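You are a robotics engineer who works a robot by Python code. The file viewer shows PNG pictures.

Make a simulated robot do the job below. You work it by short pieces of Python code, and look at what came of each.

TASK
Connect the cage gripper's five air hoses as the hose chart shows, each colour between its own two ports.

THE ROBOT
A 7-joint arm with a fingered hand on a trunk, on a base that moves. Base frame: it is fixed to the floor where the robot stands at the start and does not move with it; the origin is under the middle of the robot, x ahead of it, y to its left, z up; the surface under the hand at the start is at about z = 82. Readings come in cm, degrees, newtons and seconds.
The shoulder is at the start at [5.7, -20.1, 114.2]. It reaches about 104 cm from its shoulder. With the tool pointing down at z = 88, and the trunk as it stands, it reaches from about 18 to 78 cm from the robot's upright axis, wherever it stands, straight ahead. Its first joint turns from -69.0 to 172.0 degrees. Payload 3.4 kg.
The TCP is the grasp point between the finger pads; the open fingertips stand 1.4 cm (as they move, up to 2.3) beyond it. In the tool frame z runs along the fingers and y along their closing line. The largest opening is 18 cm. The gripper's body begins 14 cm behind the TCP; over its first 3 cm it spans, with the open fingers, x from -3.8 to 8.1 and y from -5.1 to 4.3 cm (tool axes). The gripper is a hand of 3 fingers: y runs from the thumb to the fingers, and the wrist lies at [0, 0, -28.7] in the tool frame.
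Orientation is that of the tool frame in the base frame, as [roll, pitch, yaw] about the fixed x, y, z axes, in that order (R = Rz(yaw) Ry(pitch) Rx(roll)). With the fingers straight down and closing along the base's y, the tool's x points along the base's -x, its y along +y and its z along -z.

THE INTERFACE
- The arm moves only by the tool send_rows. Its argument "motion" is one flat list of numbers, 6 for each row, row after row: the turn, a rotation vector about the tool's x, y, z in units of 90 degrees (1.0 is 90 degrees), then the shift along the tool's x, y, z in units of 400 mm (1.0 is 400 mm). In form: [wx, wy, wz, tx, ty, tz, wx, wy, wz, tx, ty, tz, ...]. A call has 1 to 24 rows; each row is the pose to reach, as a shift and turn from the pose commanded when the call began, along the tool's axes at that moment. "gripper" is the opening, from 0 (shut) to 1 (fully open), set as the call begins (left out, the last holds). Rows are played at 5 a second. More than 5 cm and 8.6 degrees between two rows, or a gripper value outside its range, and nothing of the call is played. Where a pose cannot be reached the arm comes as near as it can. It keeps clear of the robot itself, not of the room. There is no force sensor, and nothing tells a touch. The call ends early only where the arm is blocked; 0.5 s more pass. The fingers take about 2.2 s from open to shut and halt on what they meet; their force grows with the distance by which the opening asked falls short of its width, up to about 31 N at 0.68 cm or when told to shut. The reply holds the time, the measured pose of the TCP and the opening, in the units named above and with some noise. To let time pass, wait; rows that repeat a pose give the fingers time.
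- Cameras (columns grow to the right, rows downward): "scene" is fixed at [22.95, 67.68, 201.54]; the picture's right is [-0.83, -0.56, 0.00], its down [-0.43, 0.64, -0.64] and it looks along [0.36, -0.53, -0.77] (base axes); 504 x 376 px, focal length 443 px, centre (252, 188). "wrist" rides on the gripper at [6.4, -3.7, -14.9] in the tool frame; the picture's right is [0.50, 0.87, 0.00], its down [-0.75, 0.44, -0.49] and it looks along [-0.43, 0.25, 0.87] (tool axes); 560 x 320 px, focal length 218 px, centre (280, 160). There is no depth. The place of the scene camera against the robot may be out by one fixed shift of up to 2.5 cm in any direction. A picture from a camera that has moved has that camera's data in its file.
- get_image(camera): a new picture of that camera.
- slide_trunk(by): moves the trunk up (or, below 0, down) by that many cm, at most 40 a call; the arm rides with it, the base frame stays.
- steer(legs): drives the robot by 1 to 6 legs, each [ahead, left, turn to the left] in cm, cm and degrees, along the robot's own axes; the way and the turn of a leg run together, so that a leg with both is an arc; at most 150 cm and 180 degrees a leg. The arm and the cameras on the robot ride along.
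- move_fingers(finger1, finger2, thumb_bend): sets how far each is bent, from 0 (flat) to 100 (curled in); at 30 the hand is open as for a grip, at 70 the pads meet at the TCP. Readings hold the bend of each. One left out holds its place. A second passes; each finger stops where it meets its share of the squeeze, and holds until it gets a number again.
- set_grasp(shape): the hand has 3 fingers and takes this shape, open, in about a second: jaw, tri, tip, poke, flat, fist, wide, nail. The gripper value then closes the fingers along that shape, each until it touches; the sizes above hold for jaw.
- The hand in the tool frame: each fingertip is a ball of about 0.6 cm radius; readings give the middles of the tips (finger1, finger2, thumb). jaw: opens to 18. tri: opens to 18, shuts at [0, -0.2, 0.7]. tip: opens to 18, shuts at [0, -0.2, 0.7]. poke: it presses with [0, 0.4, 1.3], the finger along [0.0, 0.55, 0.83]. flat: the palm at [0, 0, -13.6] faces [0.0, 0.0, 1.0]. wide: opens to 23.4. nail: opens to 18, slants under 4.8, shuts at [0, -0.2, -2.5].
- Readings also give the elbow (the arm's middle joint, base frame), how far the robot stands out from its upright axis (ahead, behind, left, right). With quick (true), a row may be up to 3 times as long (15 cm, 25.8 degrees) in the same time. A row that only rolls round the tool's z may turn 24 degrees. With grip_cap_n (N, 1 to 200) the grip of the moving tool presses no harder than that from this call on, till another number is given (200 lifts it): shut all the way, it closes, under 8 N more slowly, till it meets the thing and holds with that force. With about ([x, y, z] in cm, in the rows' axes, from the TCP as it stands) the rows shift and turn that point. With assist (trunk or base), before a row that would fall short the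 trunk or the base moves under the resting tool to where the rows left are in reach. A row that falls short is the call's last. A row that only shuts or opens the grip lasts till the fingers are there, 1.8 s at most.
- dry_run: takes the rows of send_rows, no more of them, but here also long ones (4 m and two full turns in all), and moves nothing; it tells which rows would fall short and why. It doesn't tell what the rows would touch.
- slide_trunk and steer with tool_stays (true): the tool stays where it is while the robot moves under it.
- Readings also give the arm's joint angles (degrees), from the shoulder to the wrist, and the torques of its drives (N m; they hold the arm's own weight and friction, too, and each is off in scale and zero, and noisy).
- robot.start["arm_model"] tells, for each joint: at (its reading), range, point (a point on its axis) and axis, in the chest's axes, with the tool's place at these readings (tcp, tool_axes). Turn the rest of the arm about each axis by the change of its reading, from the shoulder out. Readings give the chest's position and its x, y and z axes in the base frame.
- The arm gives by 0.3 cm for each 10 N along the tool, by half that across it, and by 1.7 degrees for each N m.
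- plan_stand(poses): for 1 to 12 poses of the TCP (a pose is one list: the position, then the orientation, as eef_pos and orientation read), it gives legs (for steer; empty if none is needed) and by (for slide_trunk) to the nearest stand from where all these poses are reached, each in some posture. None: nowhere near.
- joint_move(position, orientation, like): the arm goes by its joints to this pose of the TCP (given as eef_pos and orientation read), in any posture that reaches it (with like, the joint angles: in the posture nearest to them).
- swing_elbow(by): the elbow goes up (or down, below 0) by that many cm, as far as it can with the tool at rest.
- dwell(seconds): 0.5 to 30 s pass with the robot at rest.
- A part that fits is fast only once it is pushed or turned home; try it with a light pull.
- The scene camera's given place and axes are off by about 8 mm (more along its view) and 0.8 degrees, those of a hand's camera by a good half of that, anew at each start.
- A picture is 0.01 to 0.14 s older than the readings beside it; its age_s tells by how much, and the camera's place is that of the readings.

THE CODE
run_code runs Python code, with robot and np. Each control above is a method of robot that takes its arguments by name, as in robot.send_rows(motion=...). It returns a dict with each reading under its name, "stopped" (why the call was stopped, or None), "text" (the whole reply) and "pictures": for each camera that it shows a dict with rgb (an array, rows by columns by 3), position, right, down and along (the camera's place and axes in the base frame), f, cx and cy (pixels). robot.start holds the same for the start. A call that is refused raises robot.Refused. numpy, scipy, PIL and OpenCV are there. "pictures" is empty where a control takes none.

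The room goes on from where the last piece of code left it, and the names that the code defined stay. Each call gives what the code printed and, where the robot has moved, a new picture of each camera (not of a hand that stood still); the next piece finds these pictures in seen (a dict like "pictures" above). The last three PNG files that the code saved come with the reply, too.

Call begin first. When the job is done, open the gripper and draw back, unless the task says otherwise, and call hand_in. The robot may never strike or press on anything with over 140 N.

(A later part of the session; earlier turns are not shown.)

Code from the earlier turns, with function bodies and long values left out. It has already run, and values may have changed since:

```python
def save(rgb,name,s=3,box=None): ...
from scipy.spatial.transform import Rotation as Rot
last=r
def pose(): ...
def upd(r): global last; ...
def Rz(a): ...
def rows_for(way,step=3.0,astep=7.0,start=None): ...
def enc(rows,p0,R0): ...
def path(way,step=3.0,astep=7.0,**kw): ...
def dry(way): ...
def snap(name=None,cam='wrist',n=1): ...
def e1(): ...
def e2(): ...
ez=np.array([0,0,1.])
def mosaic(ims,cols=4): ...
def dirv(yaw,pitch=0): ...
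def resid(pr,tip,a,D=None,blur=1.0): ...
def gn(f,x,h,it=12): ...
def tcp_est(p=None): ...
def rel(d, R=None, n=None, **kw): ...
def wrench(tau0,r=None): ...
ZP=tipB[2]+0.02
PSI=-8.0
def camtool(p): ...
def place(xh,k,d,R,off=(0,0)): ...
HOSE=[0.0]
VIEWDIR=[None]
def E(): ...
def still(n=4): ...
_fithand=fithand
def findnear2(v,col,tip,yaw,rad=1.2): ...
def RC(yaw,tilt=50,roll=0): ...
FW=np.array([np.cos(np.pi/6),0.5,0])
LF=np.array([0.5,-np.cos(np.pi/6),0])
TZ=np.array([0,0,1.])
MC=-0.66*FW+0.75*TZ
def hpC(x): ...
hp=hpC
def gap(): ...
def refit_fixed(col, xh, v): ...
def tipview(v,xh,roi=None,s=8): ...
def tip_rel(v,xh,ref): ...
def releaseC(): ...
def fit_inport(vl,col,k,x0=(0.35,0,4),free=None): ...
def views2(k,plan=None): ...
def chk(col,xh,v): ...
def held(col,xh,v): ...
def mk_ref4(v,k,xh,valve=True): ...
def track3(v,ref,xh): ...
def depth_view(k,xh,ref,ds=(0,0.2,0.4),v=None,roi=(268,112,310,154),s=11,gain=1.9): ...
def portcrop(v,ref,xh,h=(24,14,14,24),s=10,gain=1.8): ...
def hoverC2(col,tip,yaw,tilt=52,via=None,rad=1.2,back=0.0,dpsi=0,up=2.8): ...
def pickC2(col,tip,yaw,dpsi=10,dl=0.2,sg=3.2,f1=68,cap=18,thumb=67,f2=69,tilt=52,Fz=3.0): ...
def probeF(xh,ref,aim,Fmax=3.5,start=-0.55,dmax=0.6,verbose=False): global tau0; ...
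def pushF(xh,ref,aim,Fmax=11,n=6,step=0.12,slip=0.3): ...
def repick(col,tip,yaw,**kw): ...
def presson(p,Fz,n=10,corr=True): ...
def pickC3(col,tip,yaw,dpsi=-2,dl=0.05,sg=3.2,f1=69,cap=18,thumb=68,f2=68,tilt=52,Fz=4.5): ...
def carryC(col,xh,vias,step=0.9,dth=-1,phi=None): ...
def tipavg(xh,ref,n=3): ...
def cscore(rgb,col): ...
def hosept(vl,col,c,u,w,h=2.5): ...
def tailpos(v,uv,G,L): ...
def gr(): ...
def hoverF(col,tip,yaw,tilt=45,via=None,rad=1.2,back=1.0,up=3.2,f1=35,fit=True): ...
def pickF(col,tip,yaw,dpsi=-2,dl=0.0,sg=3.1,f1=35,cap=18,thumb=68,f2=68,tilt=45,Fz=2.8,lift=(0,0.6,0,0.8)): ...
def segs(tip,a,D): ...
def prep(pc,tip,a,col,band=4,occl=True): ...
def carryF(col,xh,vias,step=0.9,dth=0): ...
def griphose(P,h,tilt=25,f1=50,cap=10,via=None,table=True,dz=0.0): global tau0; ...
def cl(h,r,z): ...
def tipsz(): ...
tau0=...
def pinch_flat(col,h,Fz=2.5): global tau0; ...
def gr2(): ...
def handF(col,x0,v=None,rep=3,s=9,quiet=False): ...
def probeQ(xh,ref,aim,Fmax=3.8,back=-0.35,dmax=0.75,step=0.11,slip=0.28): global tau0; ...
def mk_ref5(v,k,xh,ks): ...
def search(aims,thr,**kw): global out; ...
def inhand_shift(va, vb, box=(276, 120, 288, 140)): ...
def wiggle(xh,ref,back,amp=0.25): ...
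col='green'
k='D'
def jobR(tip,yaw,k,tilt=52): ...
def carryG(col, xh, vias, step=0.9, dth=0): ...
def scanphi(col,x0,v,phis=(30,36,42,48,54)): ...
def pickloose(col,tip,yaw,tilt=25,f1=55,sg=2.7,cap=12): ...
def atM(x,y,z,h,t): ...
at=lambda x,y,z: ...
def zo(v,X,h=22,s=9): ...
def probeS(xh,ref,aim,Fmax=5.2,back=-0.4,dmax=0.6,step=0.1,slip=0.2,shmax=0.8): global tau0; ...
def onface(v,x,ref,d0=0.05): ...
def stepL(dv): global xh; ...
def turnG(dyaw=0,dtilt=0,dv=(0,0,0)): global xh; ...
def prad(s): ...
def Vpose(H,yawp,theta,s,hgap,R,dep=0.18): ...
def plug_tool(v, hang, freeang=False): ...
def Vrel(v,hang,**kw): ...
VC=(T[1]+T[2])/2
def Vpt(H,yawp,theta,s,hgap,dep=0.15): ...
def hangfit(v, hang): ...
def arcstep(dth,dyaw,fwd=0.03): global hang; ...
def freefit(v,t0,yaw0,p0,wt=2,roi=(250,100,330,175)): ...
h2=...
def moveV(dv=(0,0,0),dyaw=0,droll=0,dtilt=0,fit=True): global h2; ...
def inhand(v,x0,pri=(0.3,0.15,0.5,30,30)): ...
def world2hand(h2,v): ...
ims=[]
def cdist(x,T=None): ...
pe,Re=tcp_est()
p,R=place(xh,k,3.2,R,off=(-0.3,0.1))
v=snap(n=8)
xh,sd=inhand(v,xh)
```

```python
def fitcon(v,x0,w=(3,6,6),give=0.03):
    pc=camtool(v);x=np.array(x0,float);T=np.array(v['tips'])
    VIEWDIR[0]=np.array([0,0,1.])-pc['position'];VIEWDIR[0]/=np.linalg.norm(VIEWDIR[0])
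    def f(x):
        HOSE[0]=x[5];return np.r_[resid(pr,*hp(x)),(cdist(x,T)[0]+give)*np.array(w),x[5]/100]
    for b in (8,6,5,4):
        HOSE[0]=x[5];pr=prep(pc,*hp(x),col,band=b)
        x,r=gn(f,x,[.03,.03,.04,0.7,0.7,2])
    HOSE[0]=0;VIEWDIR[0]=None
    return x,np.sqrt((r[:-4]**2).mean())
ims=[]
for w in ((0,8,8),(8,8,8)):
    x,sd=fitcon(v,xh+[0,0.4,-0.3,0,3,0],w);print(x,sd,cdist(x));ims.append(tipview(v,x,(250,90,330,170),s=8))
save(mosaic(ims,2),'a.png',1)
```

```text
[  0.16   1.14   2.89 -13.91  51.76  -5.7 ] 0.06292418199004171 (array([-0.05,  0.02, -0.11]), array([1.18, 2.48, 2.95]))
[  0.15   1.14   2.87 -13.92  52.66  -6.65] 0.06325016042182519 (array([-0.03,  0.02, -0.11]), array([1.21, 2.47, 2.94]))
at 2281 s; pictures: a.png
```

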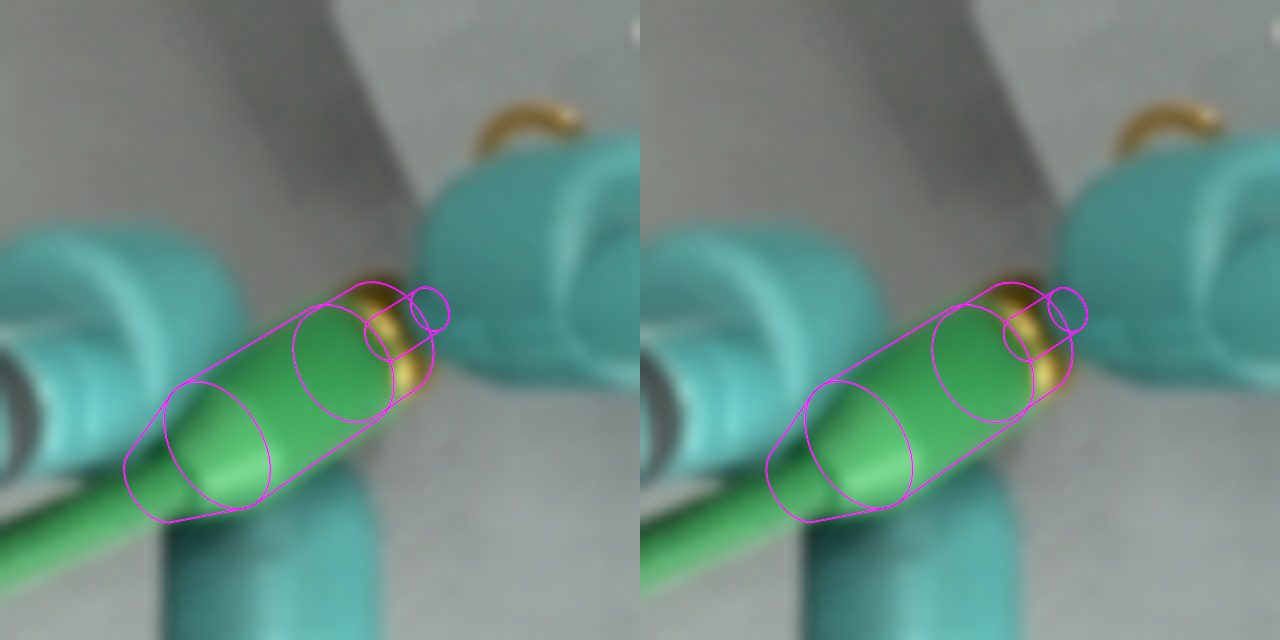

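```python
xh=x;ims=[]
for b in (64,64.7):
    upd(robot.move_fingers(finger1=b));v=snap(n=6);xh,sd=fitcon(v,xh,(8,8,8));print(b,xh,'%.4f'%sd,np.array(last['fingertips']).ravel(),last['bend'],cdist(xh));ims.append(tipview(v,xh,(250,100,330,170),s=8))
    if xh[3]<-22: break
save(mosaic(ims,2),'a.png',1)
```

```text
64 [  0.08   1.03   2.7  -16.29  58.91  -7.56] 0.0635 [ 1.66  0.86  0.76 -0.8   0.65  0.87 -0.07 -0.98  0.65] [64.0, 69.0, 68.0] (array([-0.03,  0.03, -0.09]), array([1.44, 2.16, 2.93]))
64.7 [  0.16   1.05   2.56 -13.5   57.62  -8.43] 0.0623 [ 1.73  0.97  0.77 -0.73  0.66  0.67 -0.07 -0.98  0.65] [64.0, 68.0, 69.0] (array([-0.03,  0.03, -0.12]), array([1.13, 2.18, 2.74]))
at 2285 s; pictures: scene, wrist, a.png
```

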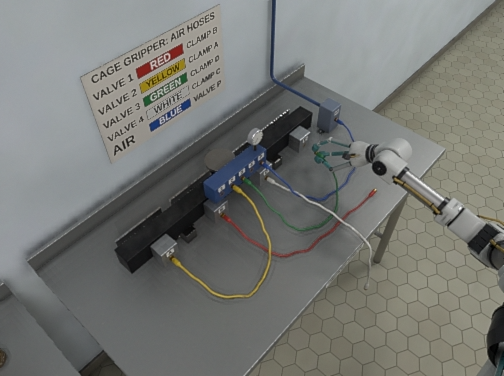

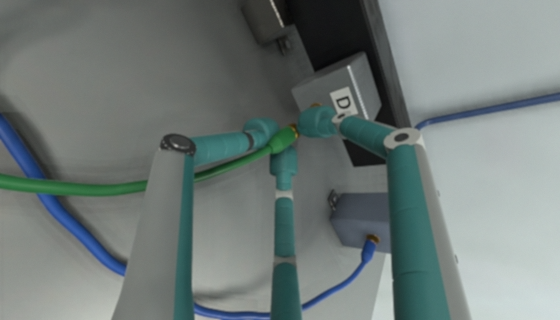

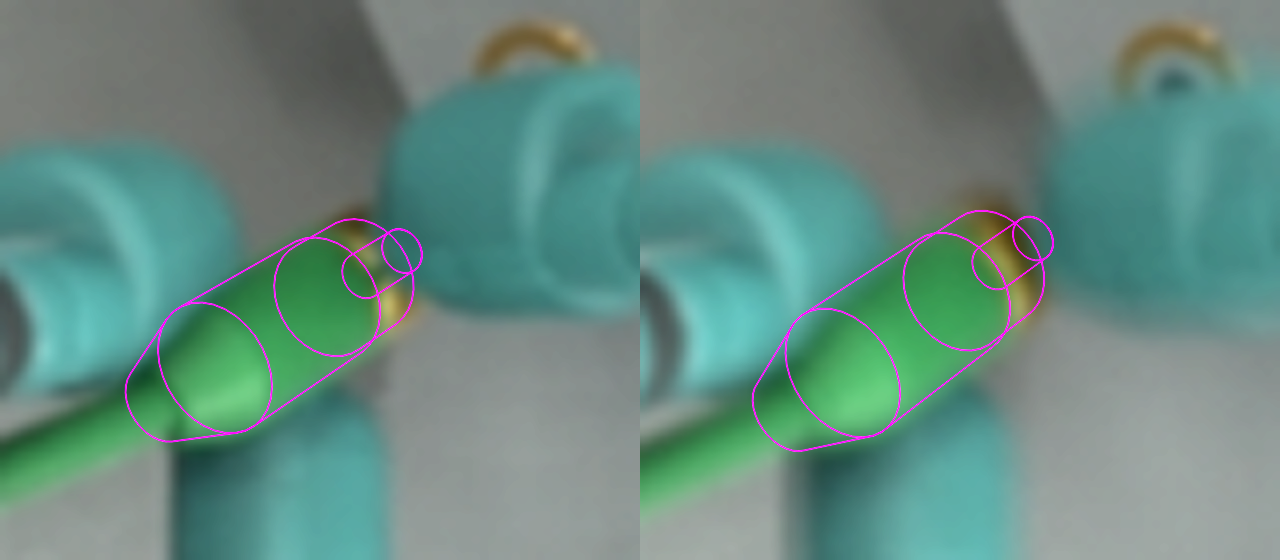

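```python
upd(robot.move_fingers(finger1=63.3));print(still(3));v=snap(n=6);xh,sd=fitcon(v,xh,(4,8,8));print(xh,'%.4f'%sd,np.array(last['fingertips']).ravel(),last['bend'],cdist(xh),held(col,xh,v))
save(tipview(v,xh,(250,100,330,170),s=8),'a.png',1)
```

```text
[0.006, 0.005]
[  0.02   1.23   2.48 -18.67  55.38  -5.85] 0.0550 [ 1.82  0.97  0.77 -0.71  0.38  0.74  0.05 -0.73  0.71] [64.0, 69.0, 70.0] (array([-0.09, -0.01, -0.08]), array([1.02, 2.14, 2.54])) 0.7904278058948646
at 2286 s; pictures: scene, wrist, a.png
```

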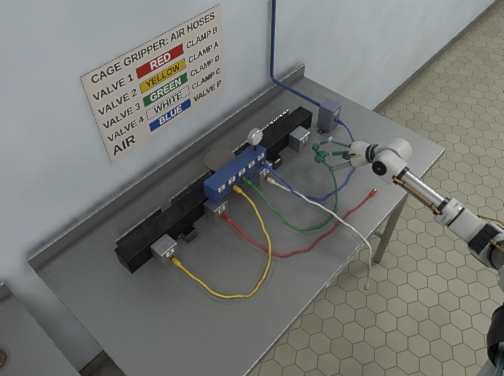

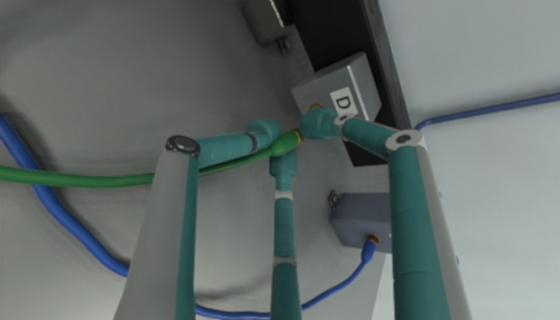

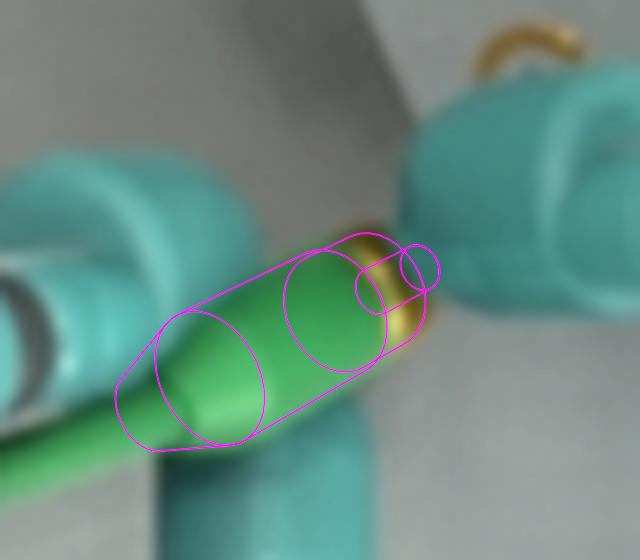

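```python
ims=[]
def carryV(vias,tilt=55,step=0.45):
    global xh
    for x_,y_,z_,h_ in vias:
        R=RC(h_,tilt);path([(np.array([x_,y_,z_])-R@MC,R)],step=step,astep=1.8);v=snap(n=3)
        xh,sd=fitcon(v,xh,(3,8,8));hd=held(col,xh,v);print((x_,y_,z_,h_),xh,'%.3f'%sd,'held %.2f'%hd,np.array(last['fingertips']).ravel());ims.append(tipview(v,xh,(250,105,325,170),s=4))
        if hd<0.4: break
    save(mosaic(ims,5),'a.png',1)
carryV([(63.5,-37,86,-8),(61.8,-39,85.6,-22),(59.5,-41,85.4,-36),(56.5,-42.7,85.4,-50),(53,-43.6,85.2,-62),(50.5,-43.9,85,-72),(49,-44,84.3,-78)])
```

```text
(63.5, -37, 86, -8) [  0.04   1.11   2.34 -20.1   54.29  -1.51] 0.065 held 0.78 [ 1.95  0.82  0.73 -0.82  0.62  0.75  0.01 -0.88  0.67]
(61.8, -39, 85.6, -22) [ -0.04   1.12   2.65 -22.31  53.46  -4.89] 0.072 held 0.77 [ 1.89  0.94  0.77 -0.83  0.34  0.82  0.01 -0.88  0.67]
(59.5, -41, 85.4, -36) [ -0.08   1.11   2.65 -21.28  53.84 -12.04] 0.084 held 0.76 [ 1.79  0.85  0.76 -0.83  0.34  0.82  0.01 -0.88  0.67]
(56.5, -42.7, 85.4, -50) [ -0.07   1.11   2.71 -20.42  51.28  -1.08] 0.096 held 0.68 [ 1.79  0.85  0.76 -0.83  0.34  0.82  0.01 -0.88  0.67]
(53, -43.6, 85.2, -62) [ -0.1    1.11   2.71 -20.64  53.13  -1.62] 0.104 held 0.62 [ 1.79  0.85  0.76 -0.83  0.34  0.82  0.01 -0.88  0.67]
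(50.5, -43.9, 85, -72) [ -0.12   1.1    2.68 -19.66  53.99  -4.88] 0.097 held 0.61 [ 1.79  0.85  0.76 -0.83  0.34  0.82  0.01 -0.88  0.67]
(49, -44, 84.3, -78) [ -0.12   1.09   2.71 -18.81  53.17  -4.48] 0.092 held 0.62 [ 1.79  0.85  0.76 -0.83  0.34  0.82  0.01 -0.88  0.67]
at 2300 s; pictures: scene, wrist, a.png
```

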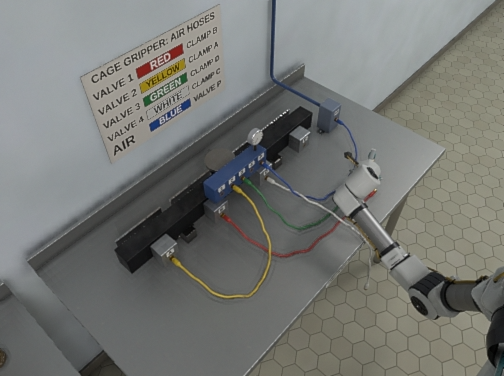

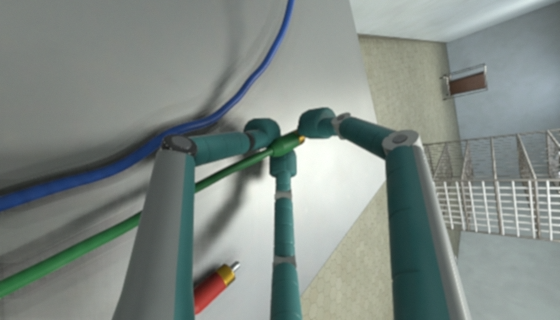

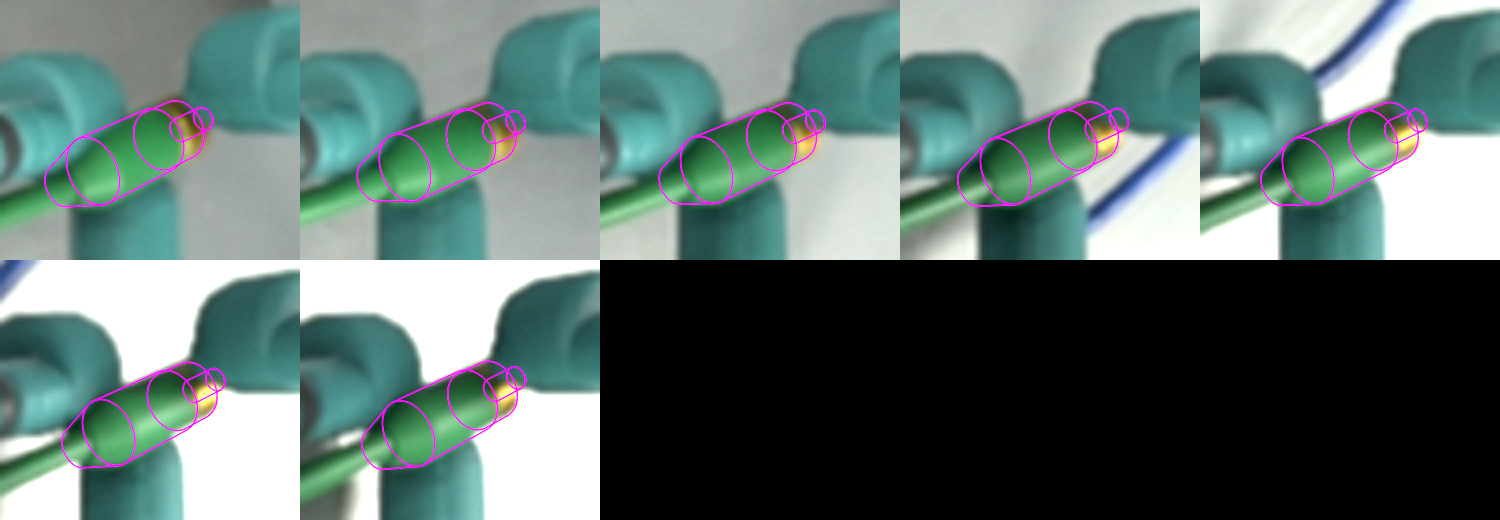

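```python
R=RC(-69,54);path([(np.array([48.8,-44,83.4])-R@MC,R)],step=0.4,astep=2)
pe,Re=tcp_est();t,a=hp(xh);tipg=pe+Re@t;ag=Re@a;yawg=np.degrees(np.arctan2(ag[1],ag[0]));print(tipg,yawg,pe+Re@MC)
rel([0,0,-((pe+Re@MC)[2]-83.1)],step=0.2)
upd(robot.move_fingers(finger1=62,finger2=66.5,thumb_bend=66.5));upd(robot.move_fingers(finger1=60,finger2=63.5,thumb_bend=63.5));rel([0,0,2],step=0.5)
v=snap(n=3);tip,yaw,im=findnear2(v,col,np.r_[tipg[:2],ZP],yawg,rad=2.0);print(tip,yaw)
```

```text
[ 48.77 -46.69  84.36] -87.92112940486754 [ 48.79 -43.96  83.25]
plug [ 48.9  -46.66  82.69 -88.73   0.51] score 0.32 from guess [ 0.13  0.04 -0.01]
[ 48.9  -46.66  82.69] -88.73160337331657
at 2305 s; pictures: scene, wrist
```

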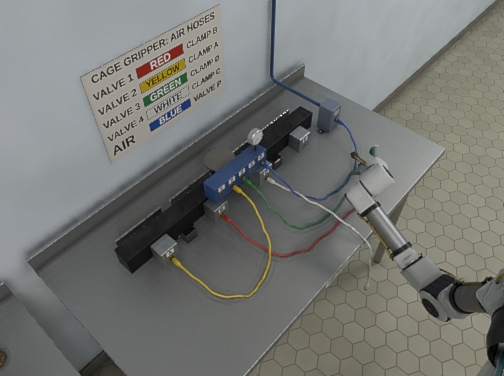

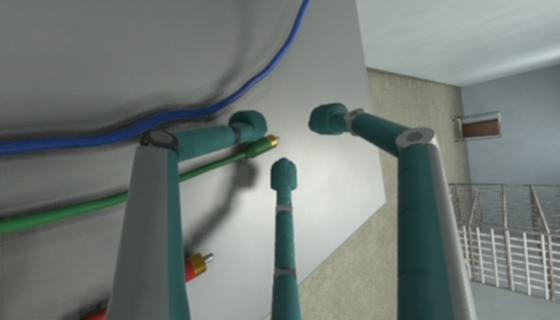

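```python
tip,yaw=hoverF(col,tip,yaw,tilt=52,f1=60,rad=1.2,back=1.0,up=2.8);print(tip,yaw)
xh=pickC2(col,tip,yaw,dpsi=-3,dl=0,f1=69,sg=3.1,f2=68,thumb=68,Fz=3.0);print(xh,last['fingertips'])
```

```text
plug [ 48.77 -46.6   82.69 -90.5   -0.09] score 0.31 from guess [-0.13  0.06  0.  ]
[ 48.77 -46.6   82.69] -90.49950646437846
tips z [84.09 82.73 82.75] F [-0.4  3.3  4.4] off (fwd,left) [-0.06  0.03] [[0.76, 0.44, 0.73], [-1.47, 0.87, 0.74], [-0.02, -1.69, 0.68]]
 [48.64, -43.46, 83.87] [69.0, 68.0, 65.0] [[0.76, 0.44, 0.73], [-0.98, 0.34, 0.76], [0.0, -1.57, 0.7]] 0.63 F [-1.41  0.01  2.32]
 [48.76, -43.3, 84.18] [69.0, 68.0, 66.0] [[0.76, 0.44, 0.73], [-0.99, 0.36, 0.74], [0.02, -1.67, 0.73]] 0.71 F [-0.23  0.9  -1.04]
 [48.68, -43.44, 84.99] [69.0, 68.0, 66.0] [[0.76, 0.44, 0.73], [-1.08, 0.25, 0.76], [0.02, -1.67, 0.73]] 0.71 F [-0.78  1.87  0.05]
hand [ 0.18 -0.05  3.44 -0.52 57.08 -3.99] (mid 0.35 -0.11) res 0.082 | world tip [ 48.99 -46.94  83.63] yaw -87.9 pitch -5.2
gap 2.21 [0.005, 0.004]
[ 0.18 -0.05  3.44 -0.52 57.08 -3.99] [[0.76, 0.44, 0.73], [-1.08, 0.25, 0.76], [0.02, -1.67, 0.73]]
at 2324 s; pictures: scene, wrist, b.png, a.png
```

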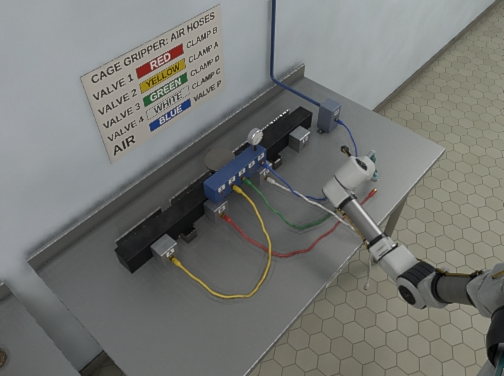

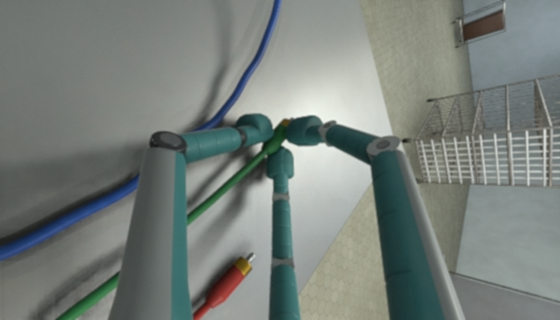

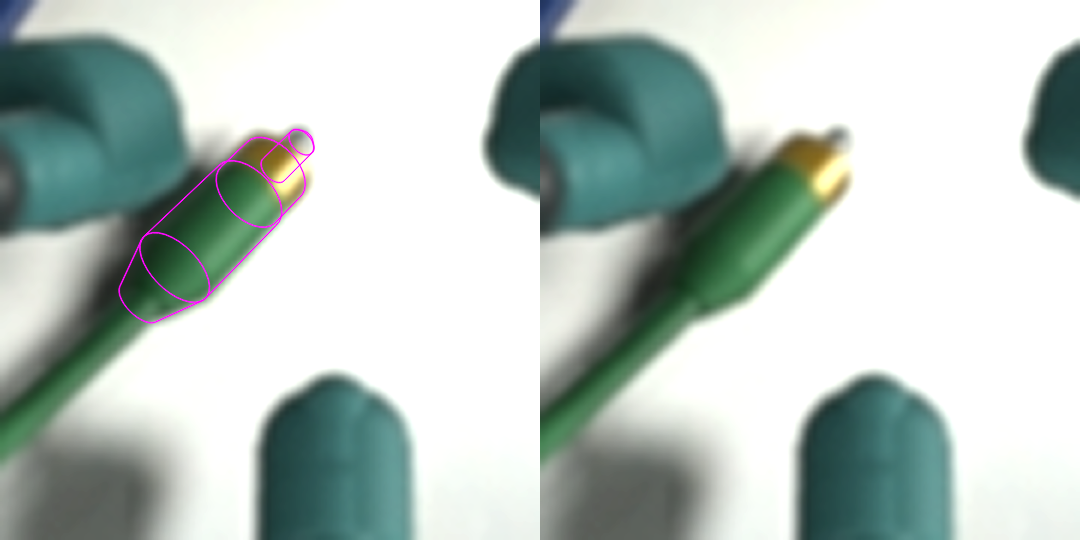

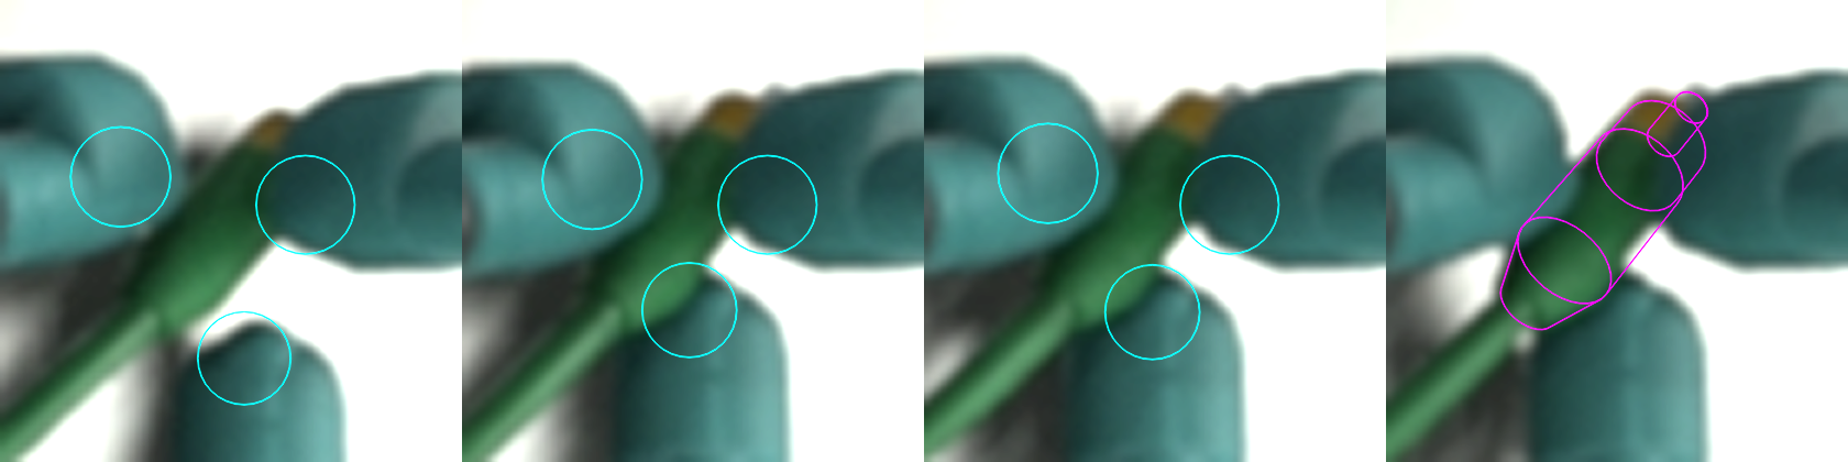

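```python
xh[4]=52.5;xh[1]=-0.1
xh=carryG(col,xh,[(51,-44,86.5,-80),(56,-43.5,88,-63),(60.5,-41,88,-42),(62.5,-37.5,87.6,-20),(63.5,-35.9,87.6,-8)])
v=snap(n=8);fits=scanphi(col,xh,v,phis=(44,48,52,56,60))
save(mosaic([tipview(v,f,(255,105,305,165),s=6) for f in fits],6),'b.png',1)
```

```text
(51, -44, 86.5, -80) [-1.    0.26  0.71  0.02 -1.67  0.73] gap 2.18 [  0.15  -0.1    3.43   0.8   52.5  -12.89] free phi 55.7 held 0.82
(56, -43.5, 88, -63) [-1.    0.26  0.71  0.02 -1.67  0.73] gap 2.18 [ 0.16 -0.1   3.45  0.64 52.5  -7.11] free phi 53.2 held 0.83
(60.5, -41, 88, -42) [-1.    0.26  0.71  0.02 -1.67  0.73] gap 2.18 [ 0.2  -0.1   3.45 -0.23 52.5  -8.54] free phi 51.8 held 0.80
(62.5, -37.5, 87.6, -20) [-1.    0.26  0.71  0.02 -1.67  0.73] gap 2.18 [  0.22  -0.1    3.45  -0.89  52.5  -11.15] free phi 52.0 held 0.81
(63.5, -35.9, 87.6, -8) [-1.    0.26  0.71  0.02 -1.67  0.73] gap 2.18 [  0.22  -0.1    3.43  -0.62  52.5  -12.52] free phi 51.3 held 0.77
[  0.25  -0.03   3.26   2.32  44.   -15.06] res 0.0710
[  0.25  -0.03   3.3    0.79  48.   -13.55] res 0.0687
[  0.26  -0.04   3.36  -0.77  52.   -11.52] res 0.0681
[  0.26  -0.02   3.41  -1.93  56.   -10.99] res 0.0702
[  0.26  -0.03   3.48  -2.69  59.99 -11.5 ] res 0.0749
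at 2333 s; pictures: scene, wrist, a.png, b.png
```

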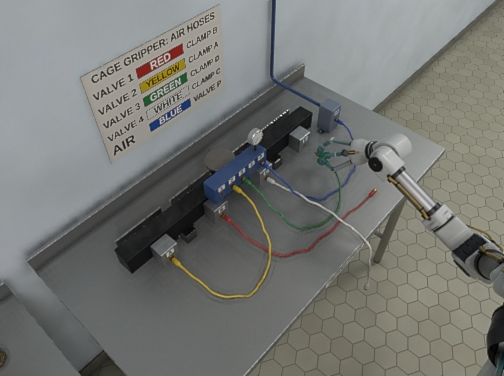

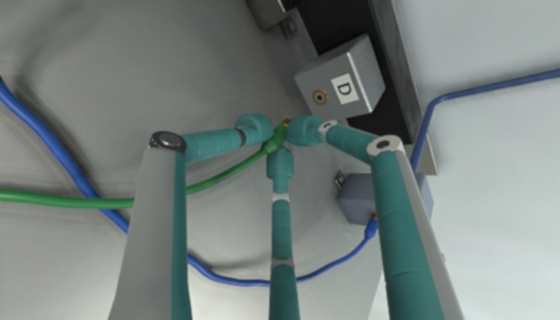

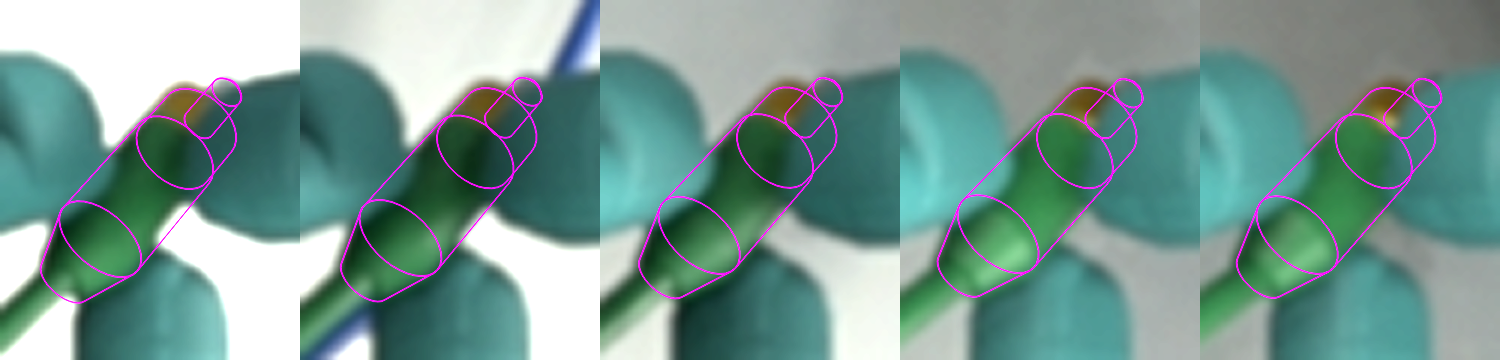

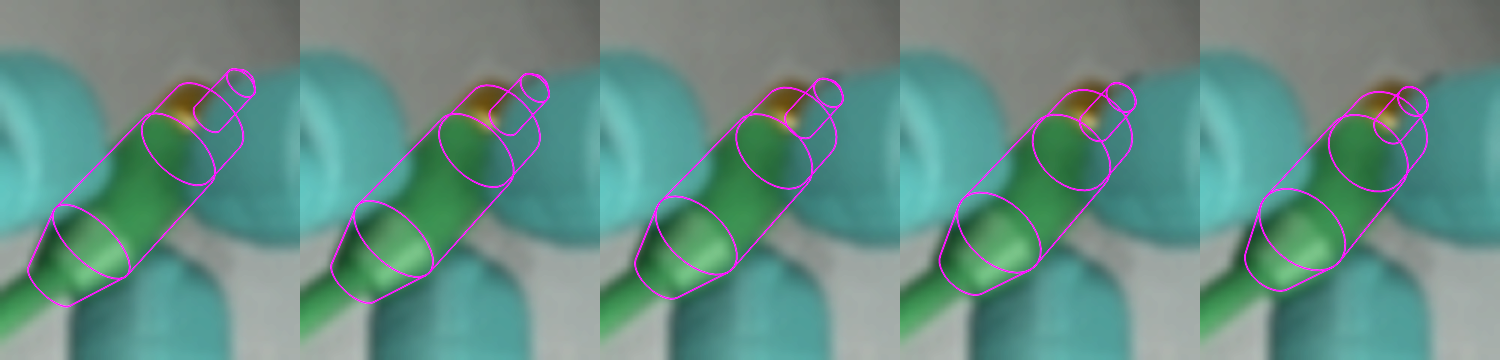

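```python
xh=refit_fixed(col,np.r_[0.23,-0.1,3.4,-0.5,51,-12],v);print(xh)
R=RC(PSI-xh[3],xh[4]+1);p,R=place(xh,k,3.8,R,off=(0,0.1));path([(p,R)],step=0.5,astep=2.0);v=snap(n=8);chk(col,xh,v)
xh=refit_fixed(col,xh,v);print(xh)
ref=mk_ref4(v,k,xh,valve=False);print(ref['T'],tip_rel(v,xh,ref)[:2])
for i in range(2):
    d,v=tipavg(xh,ref,2)
    rel(E().T@np.r_[np.clip(-1.3-d[0],0,1.3),0.9*(np.array([0.03,0])-d[1:])],step=0.5)
v=snap(n=8);xh=refit_fixed(col,xh,v);print(xh,tip_rel(v,xh,ref)[:2],last['fingertips'])
r=probeS(xh,ref,(0.04,-0.04),dmax=0.5,Fmax=6,slip=0.15,shmax=0.6)
x=refit_fixed(col,xh,r[1]);x=refit_fixed(col,x,r[1]);print(x,*onface(r[1],x,ref))
```

```text
[  0.22  -0.1    3.4   -0.26  51.   -12.4 ]
[  0.23  -0.1    3.39  -0.75  51.   -12.37]
port offset [-0.05 -0.01 -0.06] px 0.00 ['D']
[-0.05 -0.   -0.06] (array([-3.97,  0.13, -0.07]), array([ 1.  , -0.01,  0.01]))
[  0.22  -0.1    3.4   -0.41  51.   -13.52] (array([-1.38,  0.14,  0.05]), array([ 1.  , -0.  ,  0.01])) [[0.76, 0.44, 0.73], [-1.12, 0.23, 0.62], [0.02, -1.67, 0.73]]
[-0.55 -0.   -0.08] F [0. 0. 0.] shift [0.04 0.02] [-1.12  0.23  0.62  0.02 -1.67  0.73]
[-0.34  0.02 -0.15] F [ 0.3 -0.2 -0.1] shift [ 0. -0.] [-1.12  0.23  0.62  0.02 -1.67  0.73]
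[-0.3   0.01 -0.04] F [ 0.5  0.2 -0.3] shift [0.04 0.01] [-1.12  0.23  0.62  0.02 -1.67  0.73]
[-0.16  0.02  0.04] F [ 1.6 -0.7 -0.3] shift [ 0.04 -0.  ] [-1.12  0.23  0.62  0.02 -1.67  0.73]
[-0.11 -0.   -0.06] F [-2.4  0.6  0.6] shift [ 0.02 -0.04] [-1.12  0.23  0.62  0.02 -1.67  0.73]
[ 0.05  0.03 -0.07] F [-3.8  1.   1.1] shift [ 0.02 -0.02] [-1.12  0.23  0.62  0.02 -1.67  0.73]
[ 0.05  0.03 -0.07] F [-1.   0.6  0.4] shift [ 0.02 -0.02] [-1.12  0.23  0.62  0.02 -1.67  0.73]
[ 0.16  0.04 -0.05] F [-3.1  0.4  0.5] shift [-0.08  0.12] [-1.12  0.23  0.62  0.02 -1.67  0.73]
[ 0.19  0.03 -0.08] F [-3.7  1.2  0.3] shift [-0.13  0.14] [-1.12  0.23  0.62  0.02 -1.67  0.73]
[ 0.27 -0.01 -0.11] F [-5.3  1.3 -0.4] shift [-0.79  0.42] [-1.18  0.12  0.73  0.05 -1.77  0.82]
[  0.29  -0.1    3.28  -1.37  51.   -12.1 ] [ 0.15 -0.   -0.11] [ 0.04 -0.01] [ 1.   -0.46 -1.  ] [ 1.   -0.02  0.01]
at 2342 s; pictures: scene, wrist, a.png
```

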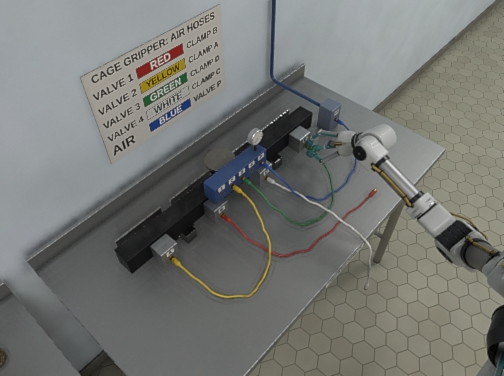

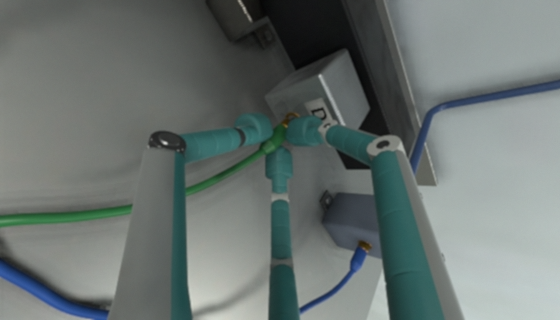

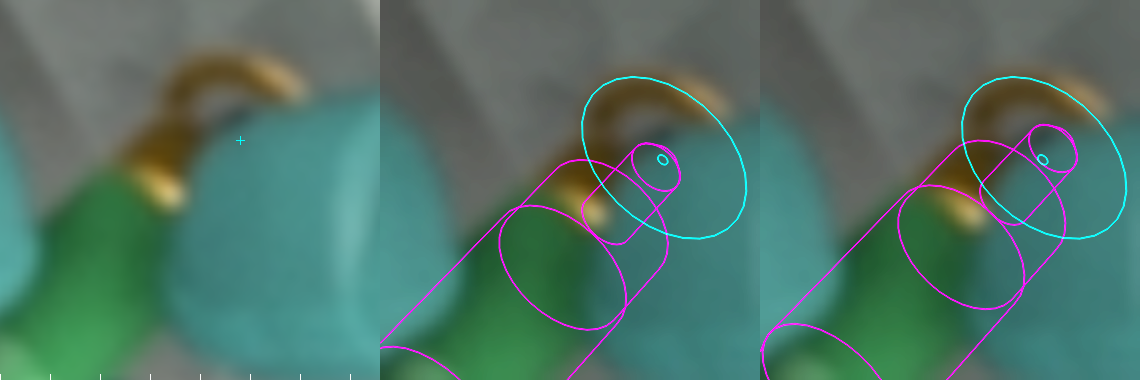

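```python
xh=x;ims=[]
def pinch_rel(v,xh,ref):
    # pinch point relative to the port (e1,e2,z)
    d,w,q=tip_rel(v,xh,ref);pe,Re=tcp_est(v);T=np.array(v['tips'])
    return d+E()@(Re@(PIN-hp(xh)[0]))
T=np.array(last['fingertips']);PIN=(T[1]+T[2])/2
v=snap(n=5);G0=pinch_rel(v,xh,ref);print(G0)
def swing(dt,fwd=0.015):
    global xh,G0,tau0
    p0,R0=pose();Q=Rot.from_rotvec(e2()*np.radians(-dt)).as_matrix();G=R0@PIN
    rows=rows_for([(p0+G-Q@G+fwd*e1(),Q@R0)],step=0.2,astep=1.0);upd(robot.send_rows(motion=enc(rows,p0,R0)))
    G0=G0+[fwd,0,0];xh=xh+[0,0,0,0,dt,0]
    v=snap(n=4);g=pinch_rel(v,xh,ref);e=G0-g
    if np.abs(e).max()>0.07:
        c=np.clip(0.7*e,-0.12,0.12);c[0]=max(c[0],-0.03);rel(E().T@c);v=snap(n=4);g=pinch_rel(v,xh,ref)
    x=refit_fixed(col,xh,v);xh=x;d,w,q=tip_rel(v,x,ref)
    print(x,'tip',d,w,'pinch',g,np.array(last['fingertips'])[1:].ravel(),'gap %.2f'%gap())
    ims.append(depth_view(k,x,ref,ds=(0.15,),v=v,roi=(258,102,308,155),s=7,gain=1.6)[1]);chk(col,x,v)
for i in range(3):
    swing(2.5)
    if gap()<2.03: break
save(mosaic(ims,4),'a.png',1)
```

```text
[-3.26  0.2  -0.25]
[  0.31  -0.1    3.24  -2.91  53.5  -10.77] tip [ 0.21 -0.06 -0.11] [ 1.   -0.05  0.01] pinch [-3.15  0.21 -0.26] [-1.18  0.12  0.73  0.05 -1.77  0.82] gap 2.26
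[  0.31  -0.1    3.24  -2.67  55.99 -10.59] tip [ 0.22 -0.07 -0.16] [ 1.   -0.04  0.01] pinch [-3.13  0.2  -0.32] [-1.18  0.12  0.73  0.05 -1.77  0.82] gap 2.26
[  0.33  -0.1    3.24  -1.47  58.49 -12.52] tip [ 0.2  -0.02 -0.1 ] [ 1.   -0.03  0.01] pinch [-3.14  0.16 -0.27] [-1.18  0.12  0.73  0.05 -1.77  0.82] gap 2.26
at 2346 s; pictures: scene, wrist, a.png
```

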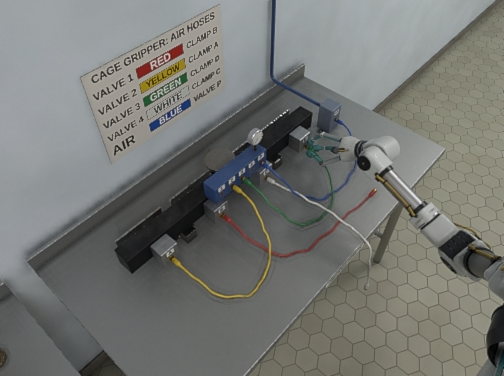

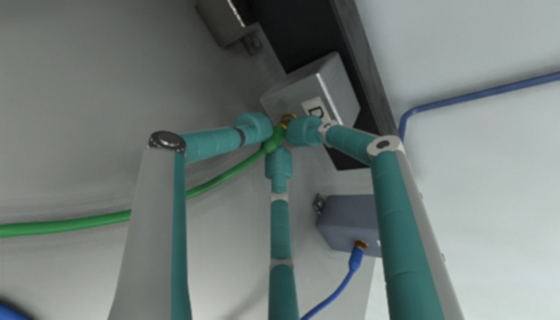

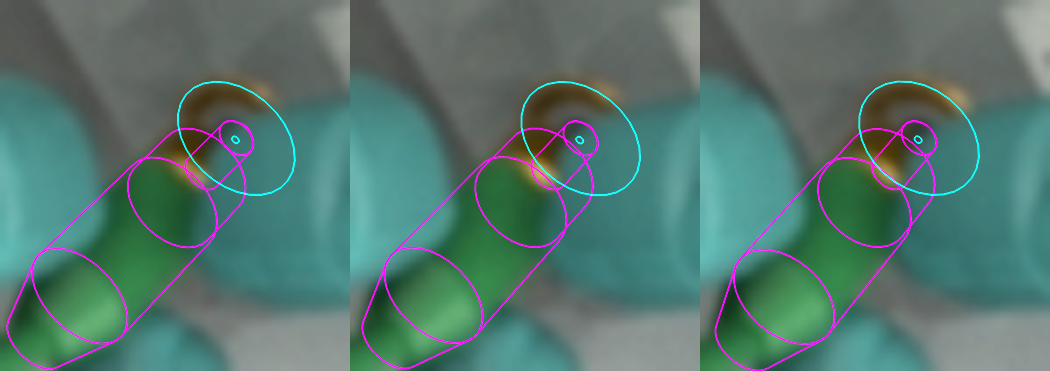

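```python
ims=[];G0[1]=0.1
for i in range(4):
    swing(2.4)
    if gap()<2.03: break
save(mosaic(ims,4),'a.png',1)
```

```text
[  0.34  -0.1    3.19  -1.5   60.89 -12.39] tip [ 0.21 -0.03 -0.11] [ 1.   -0.02  0.01] pinch [-3.07  0.14 -0.28] [-1.18  0.12  0.73  0.05 -1.77  0.82] gap 2.26
[  0.34  -0.1    3.18  -0.93  63.29 -14.09] tip [ 0.18 -0.02 -0.09] [ 1.   -0.01  0.02] pinch [-3.09  0.12 -0.26] [-1.18  0.12  0.73  0.05 -1.77  0.82] gap 2.26
[  0.37  -0.1    3.12   0.18  65.7  -16.78] tip [ 0.09  0.07 -0.09] [1.   0.01 0.01] pinch [-3.11  0.12 -0.26] [-1.18  0.12  0.73  0.05 -1.77  0.82] gap 2.26
[  0.37  -0.1    3.14  -0.31  68.1  -15.04] tip [-0.02  0.09 -0.06] [ 1.   -0.    0.01] pinch [-3.22  0.16 -0.23] [-1.18  0.12  0.73  0.05 -1.77  0.82] gap 2.26
at 2352 s; pictures: scene, wrist, a.png
```

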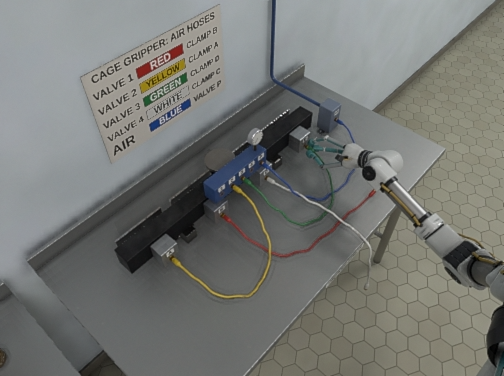

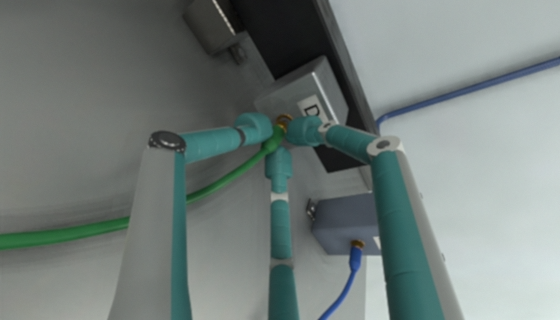

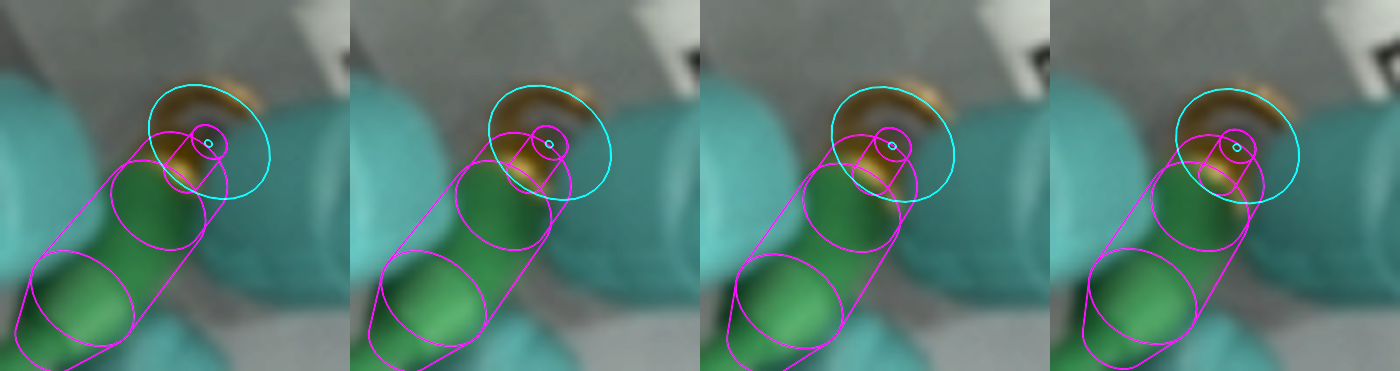

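```python
ims=[];tau0=last['joint torques'];x00=xh.copy();t0=np.array(last['fingertips'])
for i in range(6):
    stepL((0.11,0,0))
    if gap()<2.05 or np.abs(np.array(last['fingertips'])-t0).max()>0.25 or (E()@wrench(tau0))[0]<-7: break
save(mosaic(ims,6),'a.png',0.9)
```

```text
(0.11, 0, 0) [  0.36  -0.1    3.12  -0.87  68.1  -15.83] tip [ 0.01  0.09 -0.12] hand [ 0.01  0.14 -0.12] F [-2.4 -0.9 -0.2] [-1.18  0.12  0.73  0.05 -1.77  0.82] gap 2.26
(0.11, 0, 0) [  0.36  -0.1    3.1   -1.52  68.1  -14.52] tip [ 0.05  0.07 -0.11] hand [ 0.07  0.15 -0.1 ] F [-5.7  0.8  0.1] [-1.18  0.12  0.73  0.05 -1.77  0.82] gap 2.26
(0.11, 0, 0) [  0.38  -0.1    3.03  -1.31  68.1  -14.93] tip [ 0.01  0.07 -0.01] hand [ 0.12  0.12 -0.01] F [-7.4  1.4  0.2] [-1.18  0.12  0.73 -0.02 -1.75  0.8 ] gap 2.20
at 2353 s; pictures: scene, wrist, a.png
```

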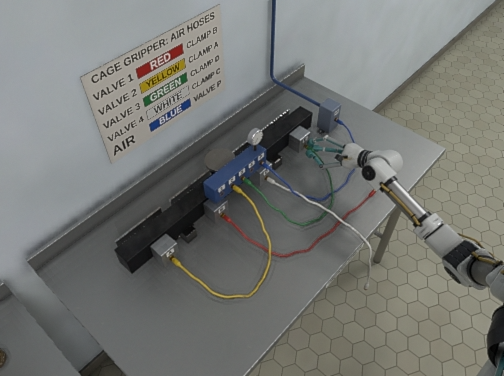

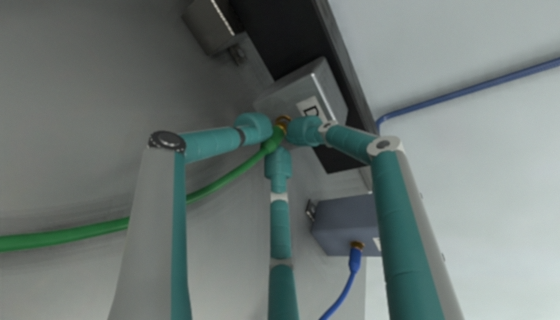

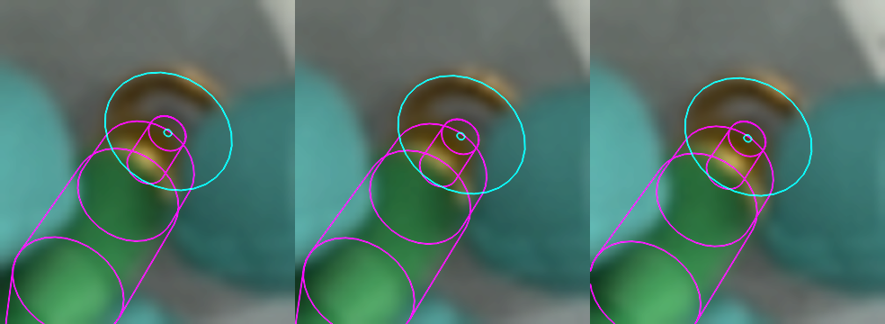

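```python
ims=[]
def stepW(dv):
    global xh
    xh=xh+[0,0,0,0,np.degrees(dv[2]/3.0),0];stepL(dv)
for dv in [(0.0,0,0.17),(0.02,-0.17,0),(0.02,0,-0.17),(0.02,0,-0.17),(0.02,0.17,0),(0.02,0.17,0),(0.02,0,0.17),(0.02,-0.17,0)]:
    stepW(dv)
    if gap()<2.05 or np.abs(np.array(last['fingertips'])-t0).max()>0.3: break
save(mosaic(ims,4),'a.png',0.9)
```

```text
(0.0, 0, 0.17) [  0.39  -0.1    3.09  -2.94  71.35 -11.24] tip [ 0.07  0.01 -0.16] hand [0.11 0.14 0.03] F [-6.4  0.5 -0.5] [-1.18  0.12  0.73 -0.02 -1.75  0.8 ] gap 2.20
(0.02, -0.17, 0) [  0.41  -0.1    3.02  -0.21  71.35 -14.47] tip [ 0.16  0.01 -0.07] hand [ 0.28 -0.03  0.11] F [-8.4  1.9  0.6] [-1.18  0.12  0.73 -0.02 -1.75  0.8 ] gap 2.20
(0.02, 0, -0.17) [  0.4   -0.1    3.04   0.53  68.1  -14.29] tip [ 0.18  0.04 -0.05] hand [ 0.28 -0.04 -0.05] F [-8.2  1.3  0.9] [-1.18  0.12  0.73 -0.02 -1.75  0.8 ] gap 2.20
(0.02, 0, -0.17) [  0.41  -0.1    3.     0.97  64.86 -13.94] tip [ 0.14  0.05 -0.08] hand [ 0.28 -0.06 -0.25] F [-8.5  1.7  0.5] [-1.18  0.12  0.73 -0.02 -1.75  0.8 ] gap 2.20
(0.02, 0.17, 0) [  0.39  -0.1    3.01   0.24  64.86 -15.71] tip [ 0.19  0.1  -0.09] hand [ 0.31  0.05 -0.26] F [-4.8 -0.6 -0.3] [-1.18  0.12  0.73 -0.02 -1.75  0.8 ] gap 2.20
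(0.02, 0.17, 0) [  0.38  -0.1    2.99  -2.24  64.86 -14.15] tip [0.14 0.08 0.01] hand [ 0.28  0.18 -0.16] F [-4.4 -1.  -0.7] [-1.18  0.01  0.73 -0.02 -1.75  0.8 ] gap 2.11
(0.02, 0, 0.17) [  0.4   -0.1    3.02  -3.52  68.11 -11.3 ] tip [ 0.16  0.04 -0.14] hand [ 0.28  0.19 -0.14] F [-4.6 -0.7 -0.8] [-1.18  0.01  0.73 -0.02 -1.75  0.8 ] gap 2.11
(0.02, -0.17, 0) [  0.42  -0.1    2.99  -2.23  68.11 -12.65] tip [ 0.22  0.03 -0.15] hand [ 0.35  0.09 -0.13] F [-11.2   1.7   1. ] [-1.15 -0.06  0.74 -0.02 -1.75  0.8 ] gap 2.03
at 2357 s; pictures: scene, wrist, a.png
```

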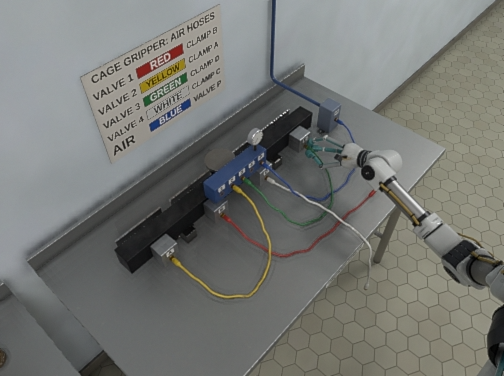

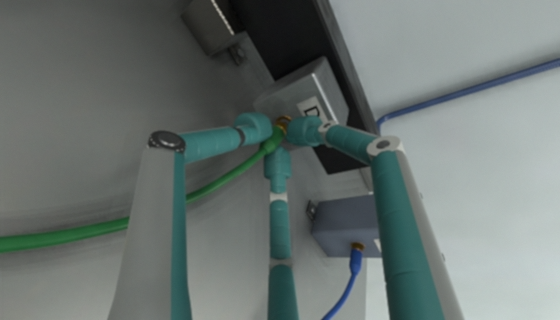

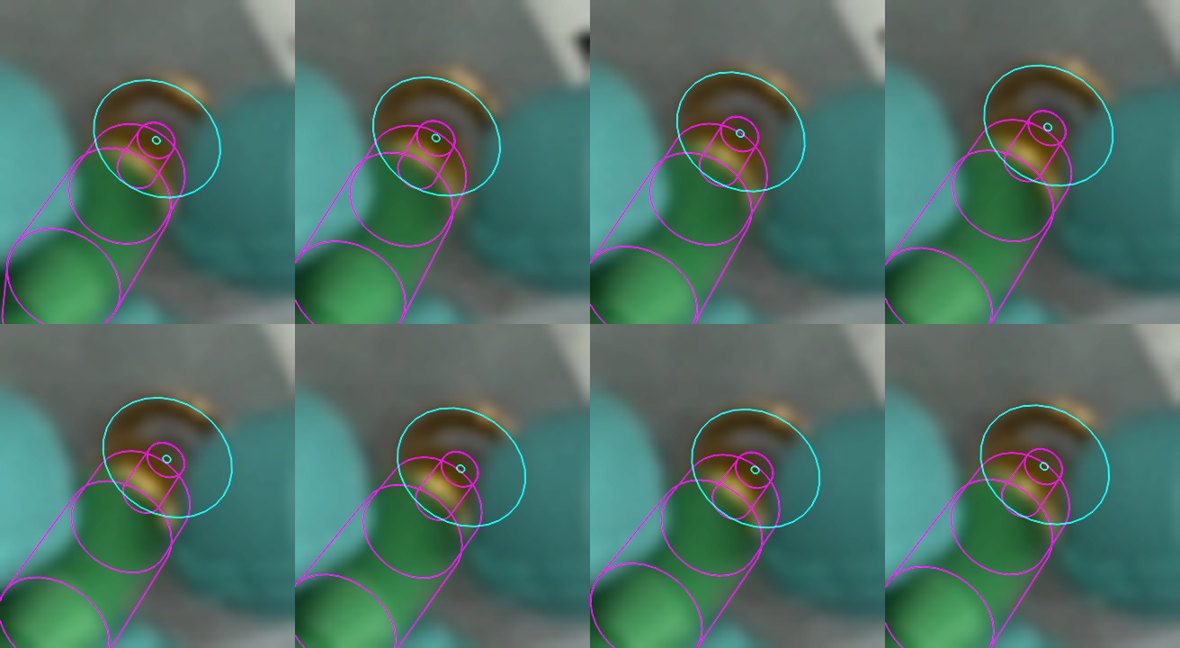

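```python
rel(-0.12*e1());releaseC()
upd(robot.send_rows(motion=[0]*12,gripper=0.24,grip_cap_n=10))
hv=views2(k)
hang,ims=fit_inport(hv,col,k,x0=(0.3,0,10));print(hang)
save(mosaic(ims,2),'a.png',1)
```

```text
[68.27, -37.06, 88.45] [69.0, 63.0, 63.0] [[0.76, 0.44, 0.73], [-2.09, 1.03, 0.67], [0.03, -2.21, 0.75]] 1.26 F [ 1.11 -0.79  0.52]
depth 0.40 yaw -2.7 pitch 6.9 port offset [0. 0. 0.]
[ 71.7  -36.99  87.69 -10.73   6.91]
at 2364 s; pictures: scene, wrist, a.png
```

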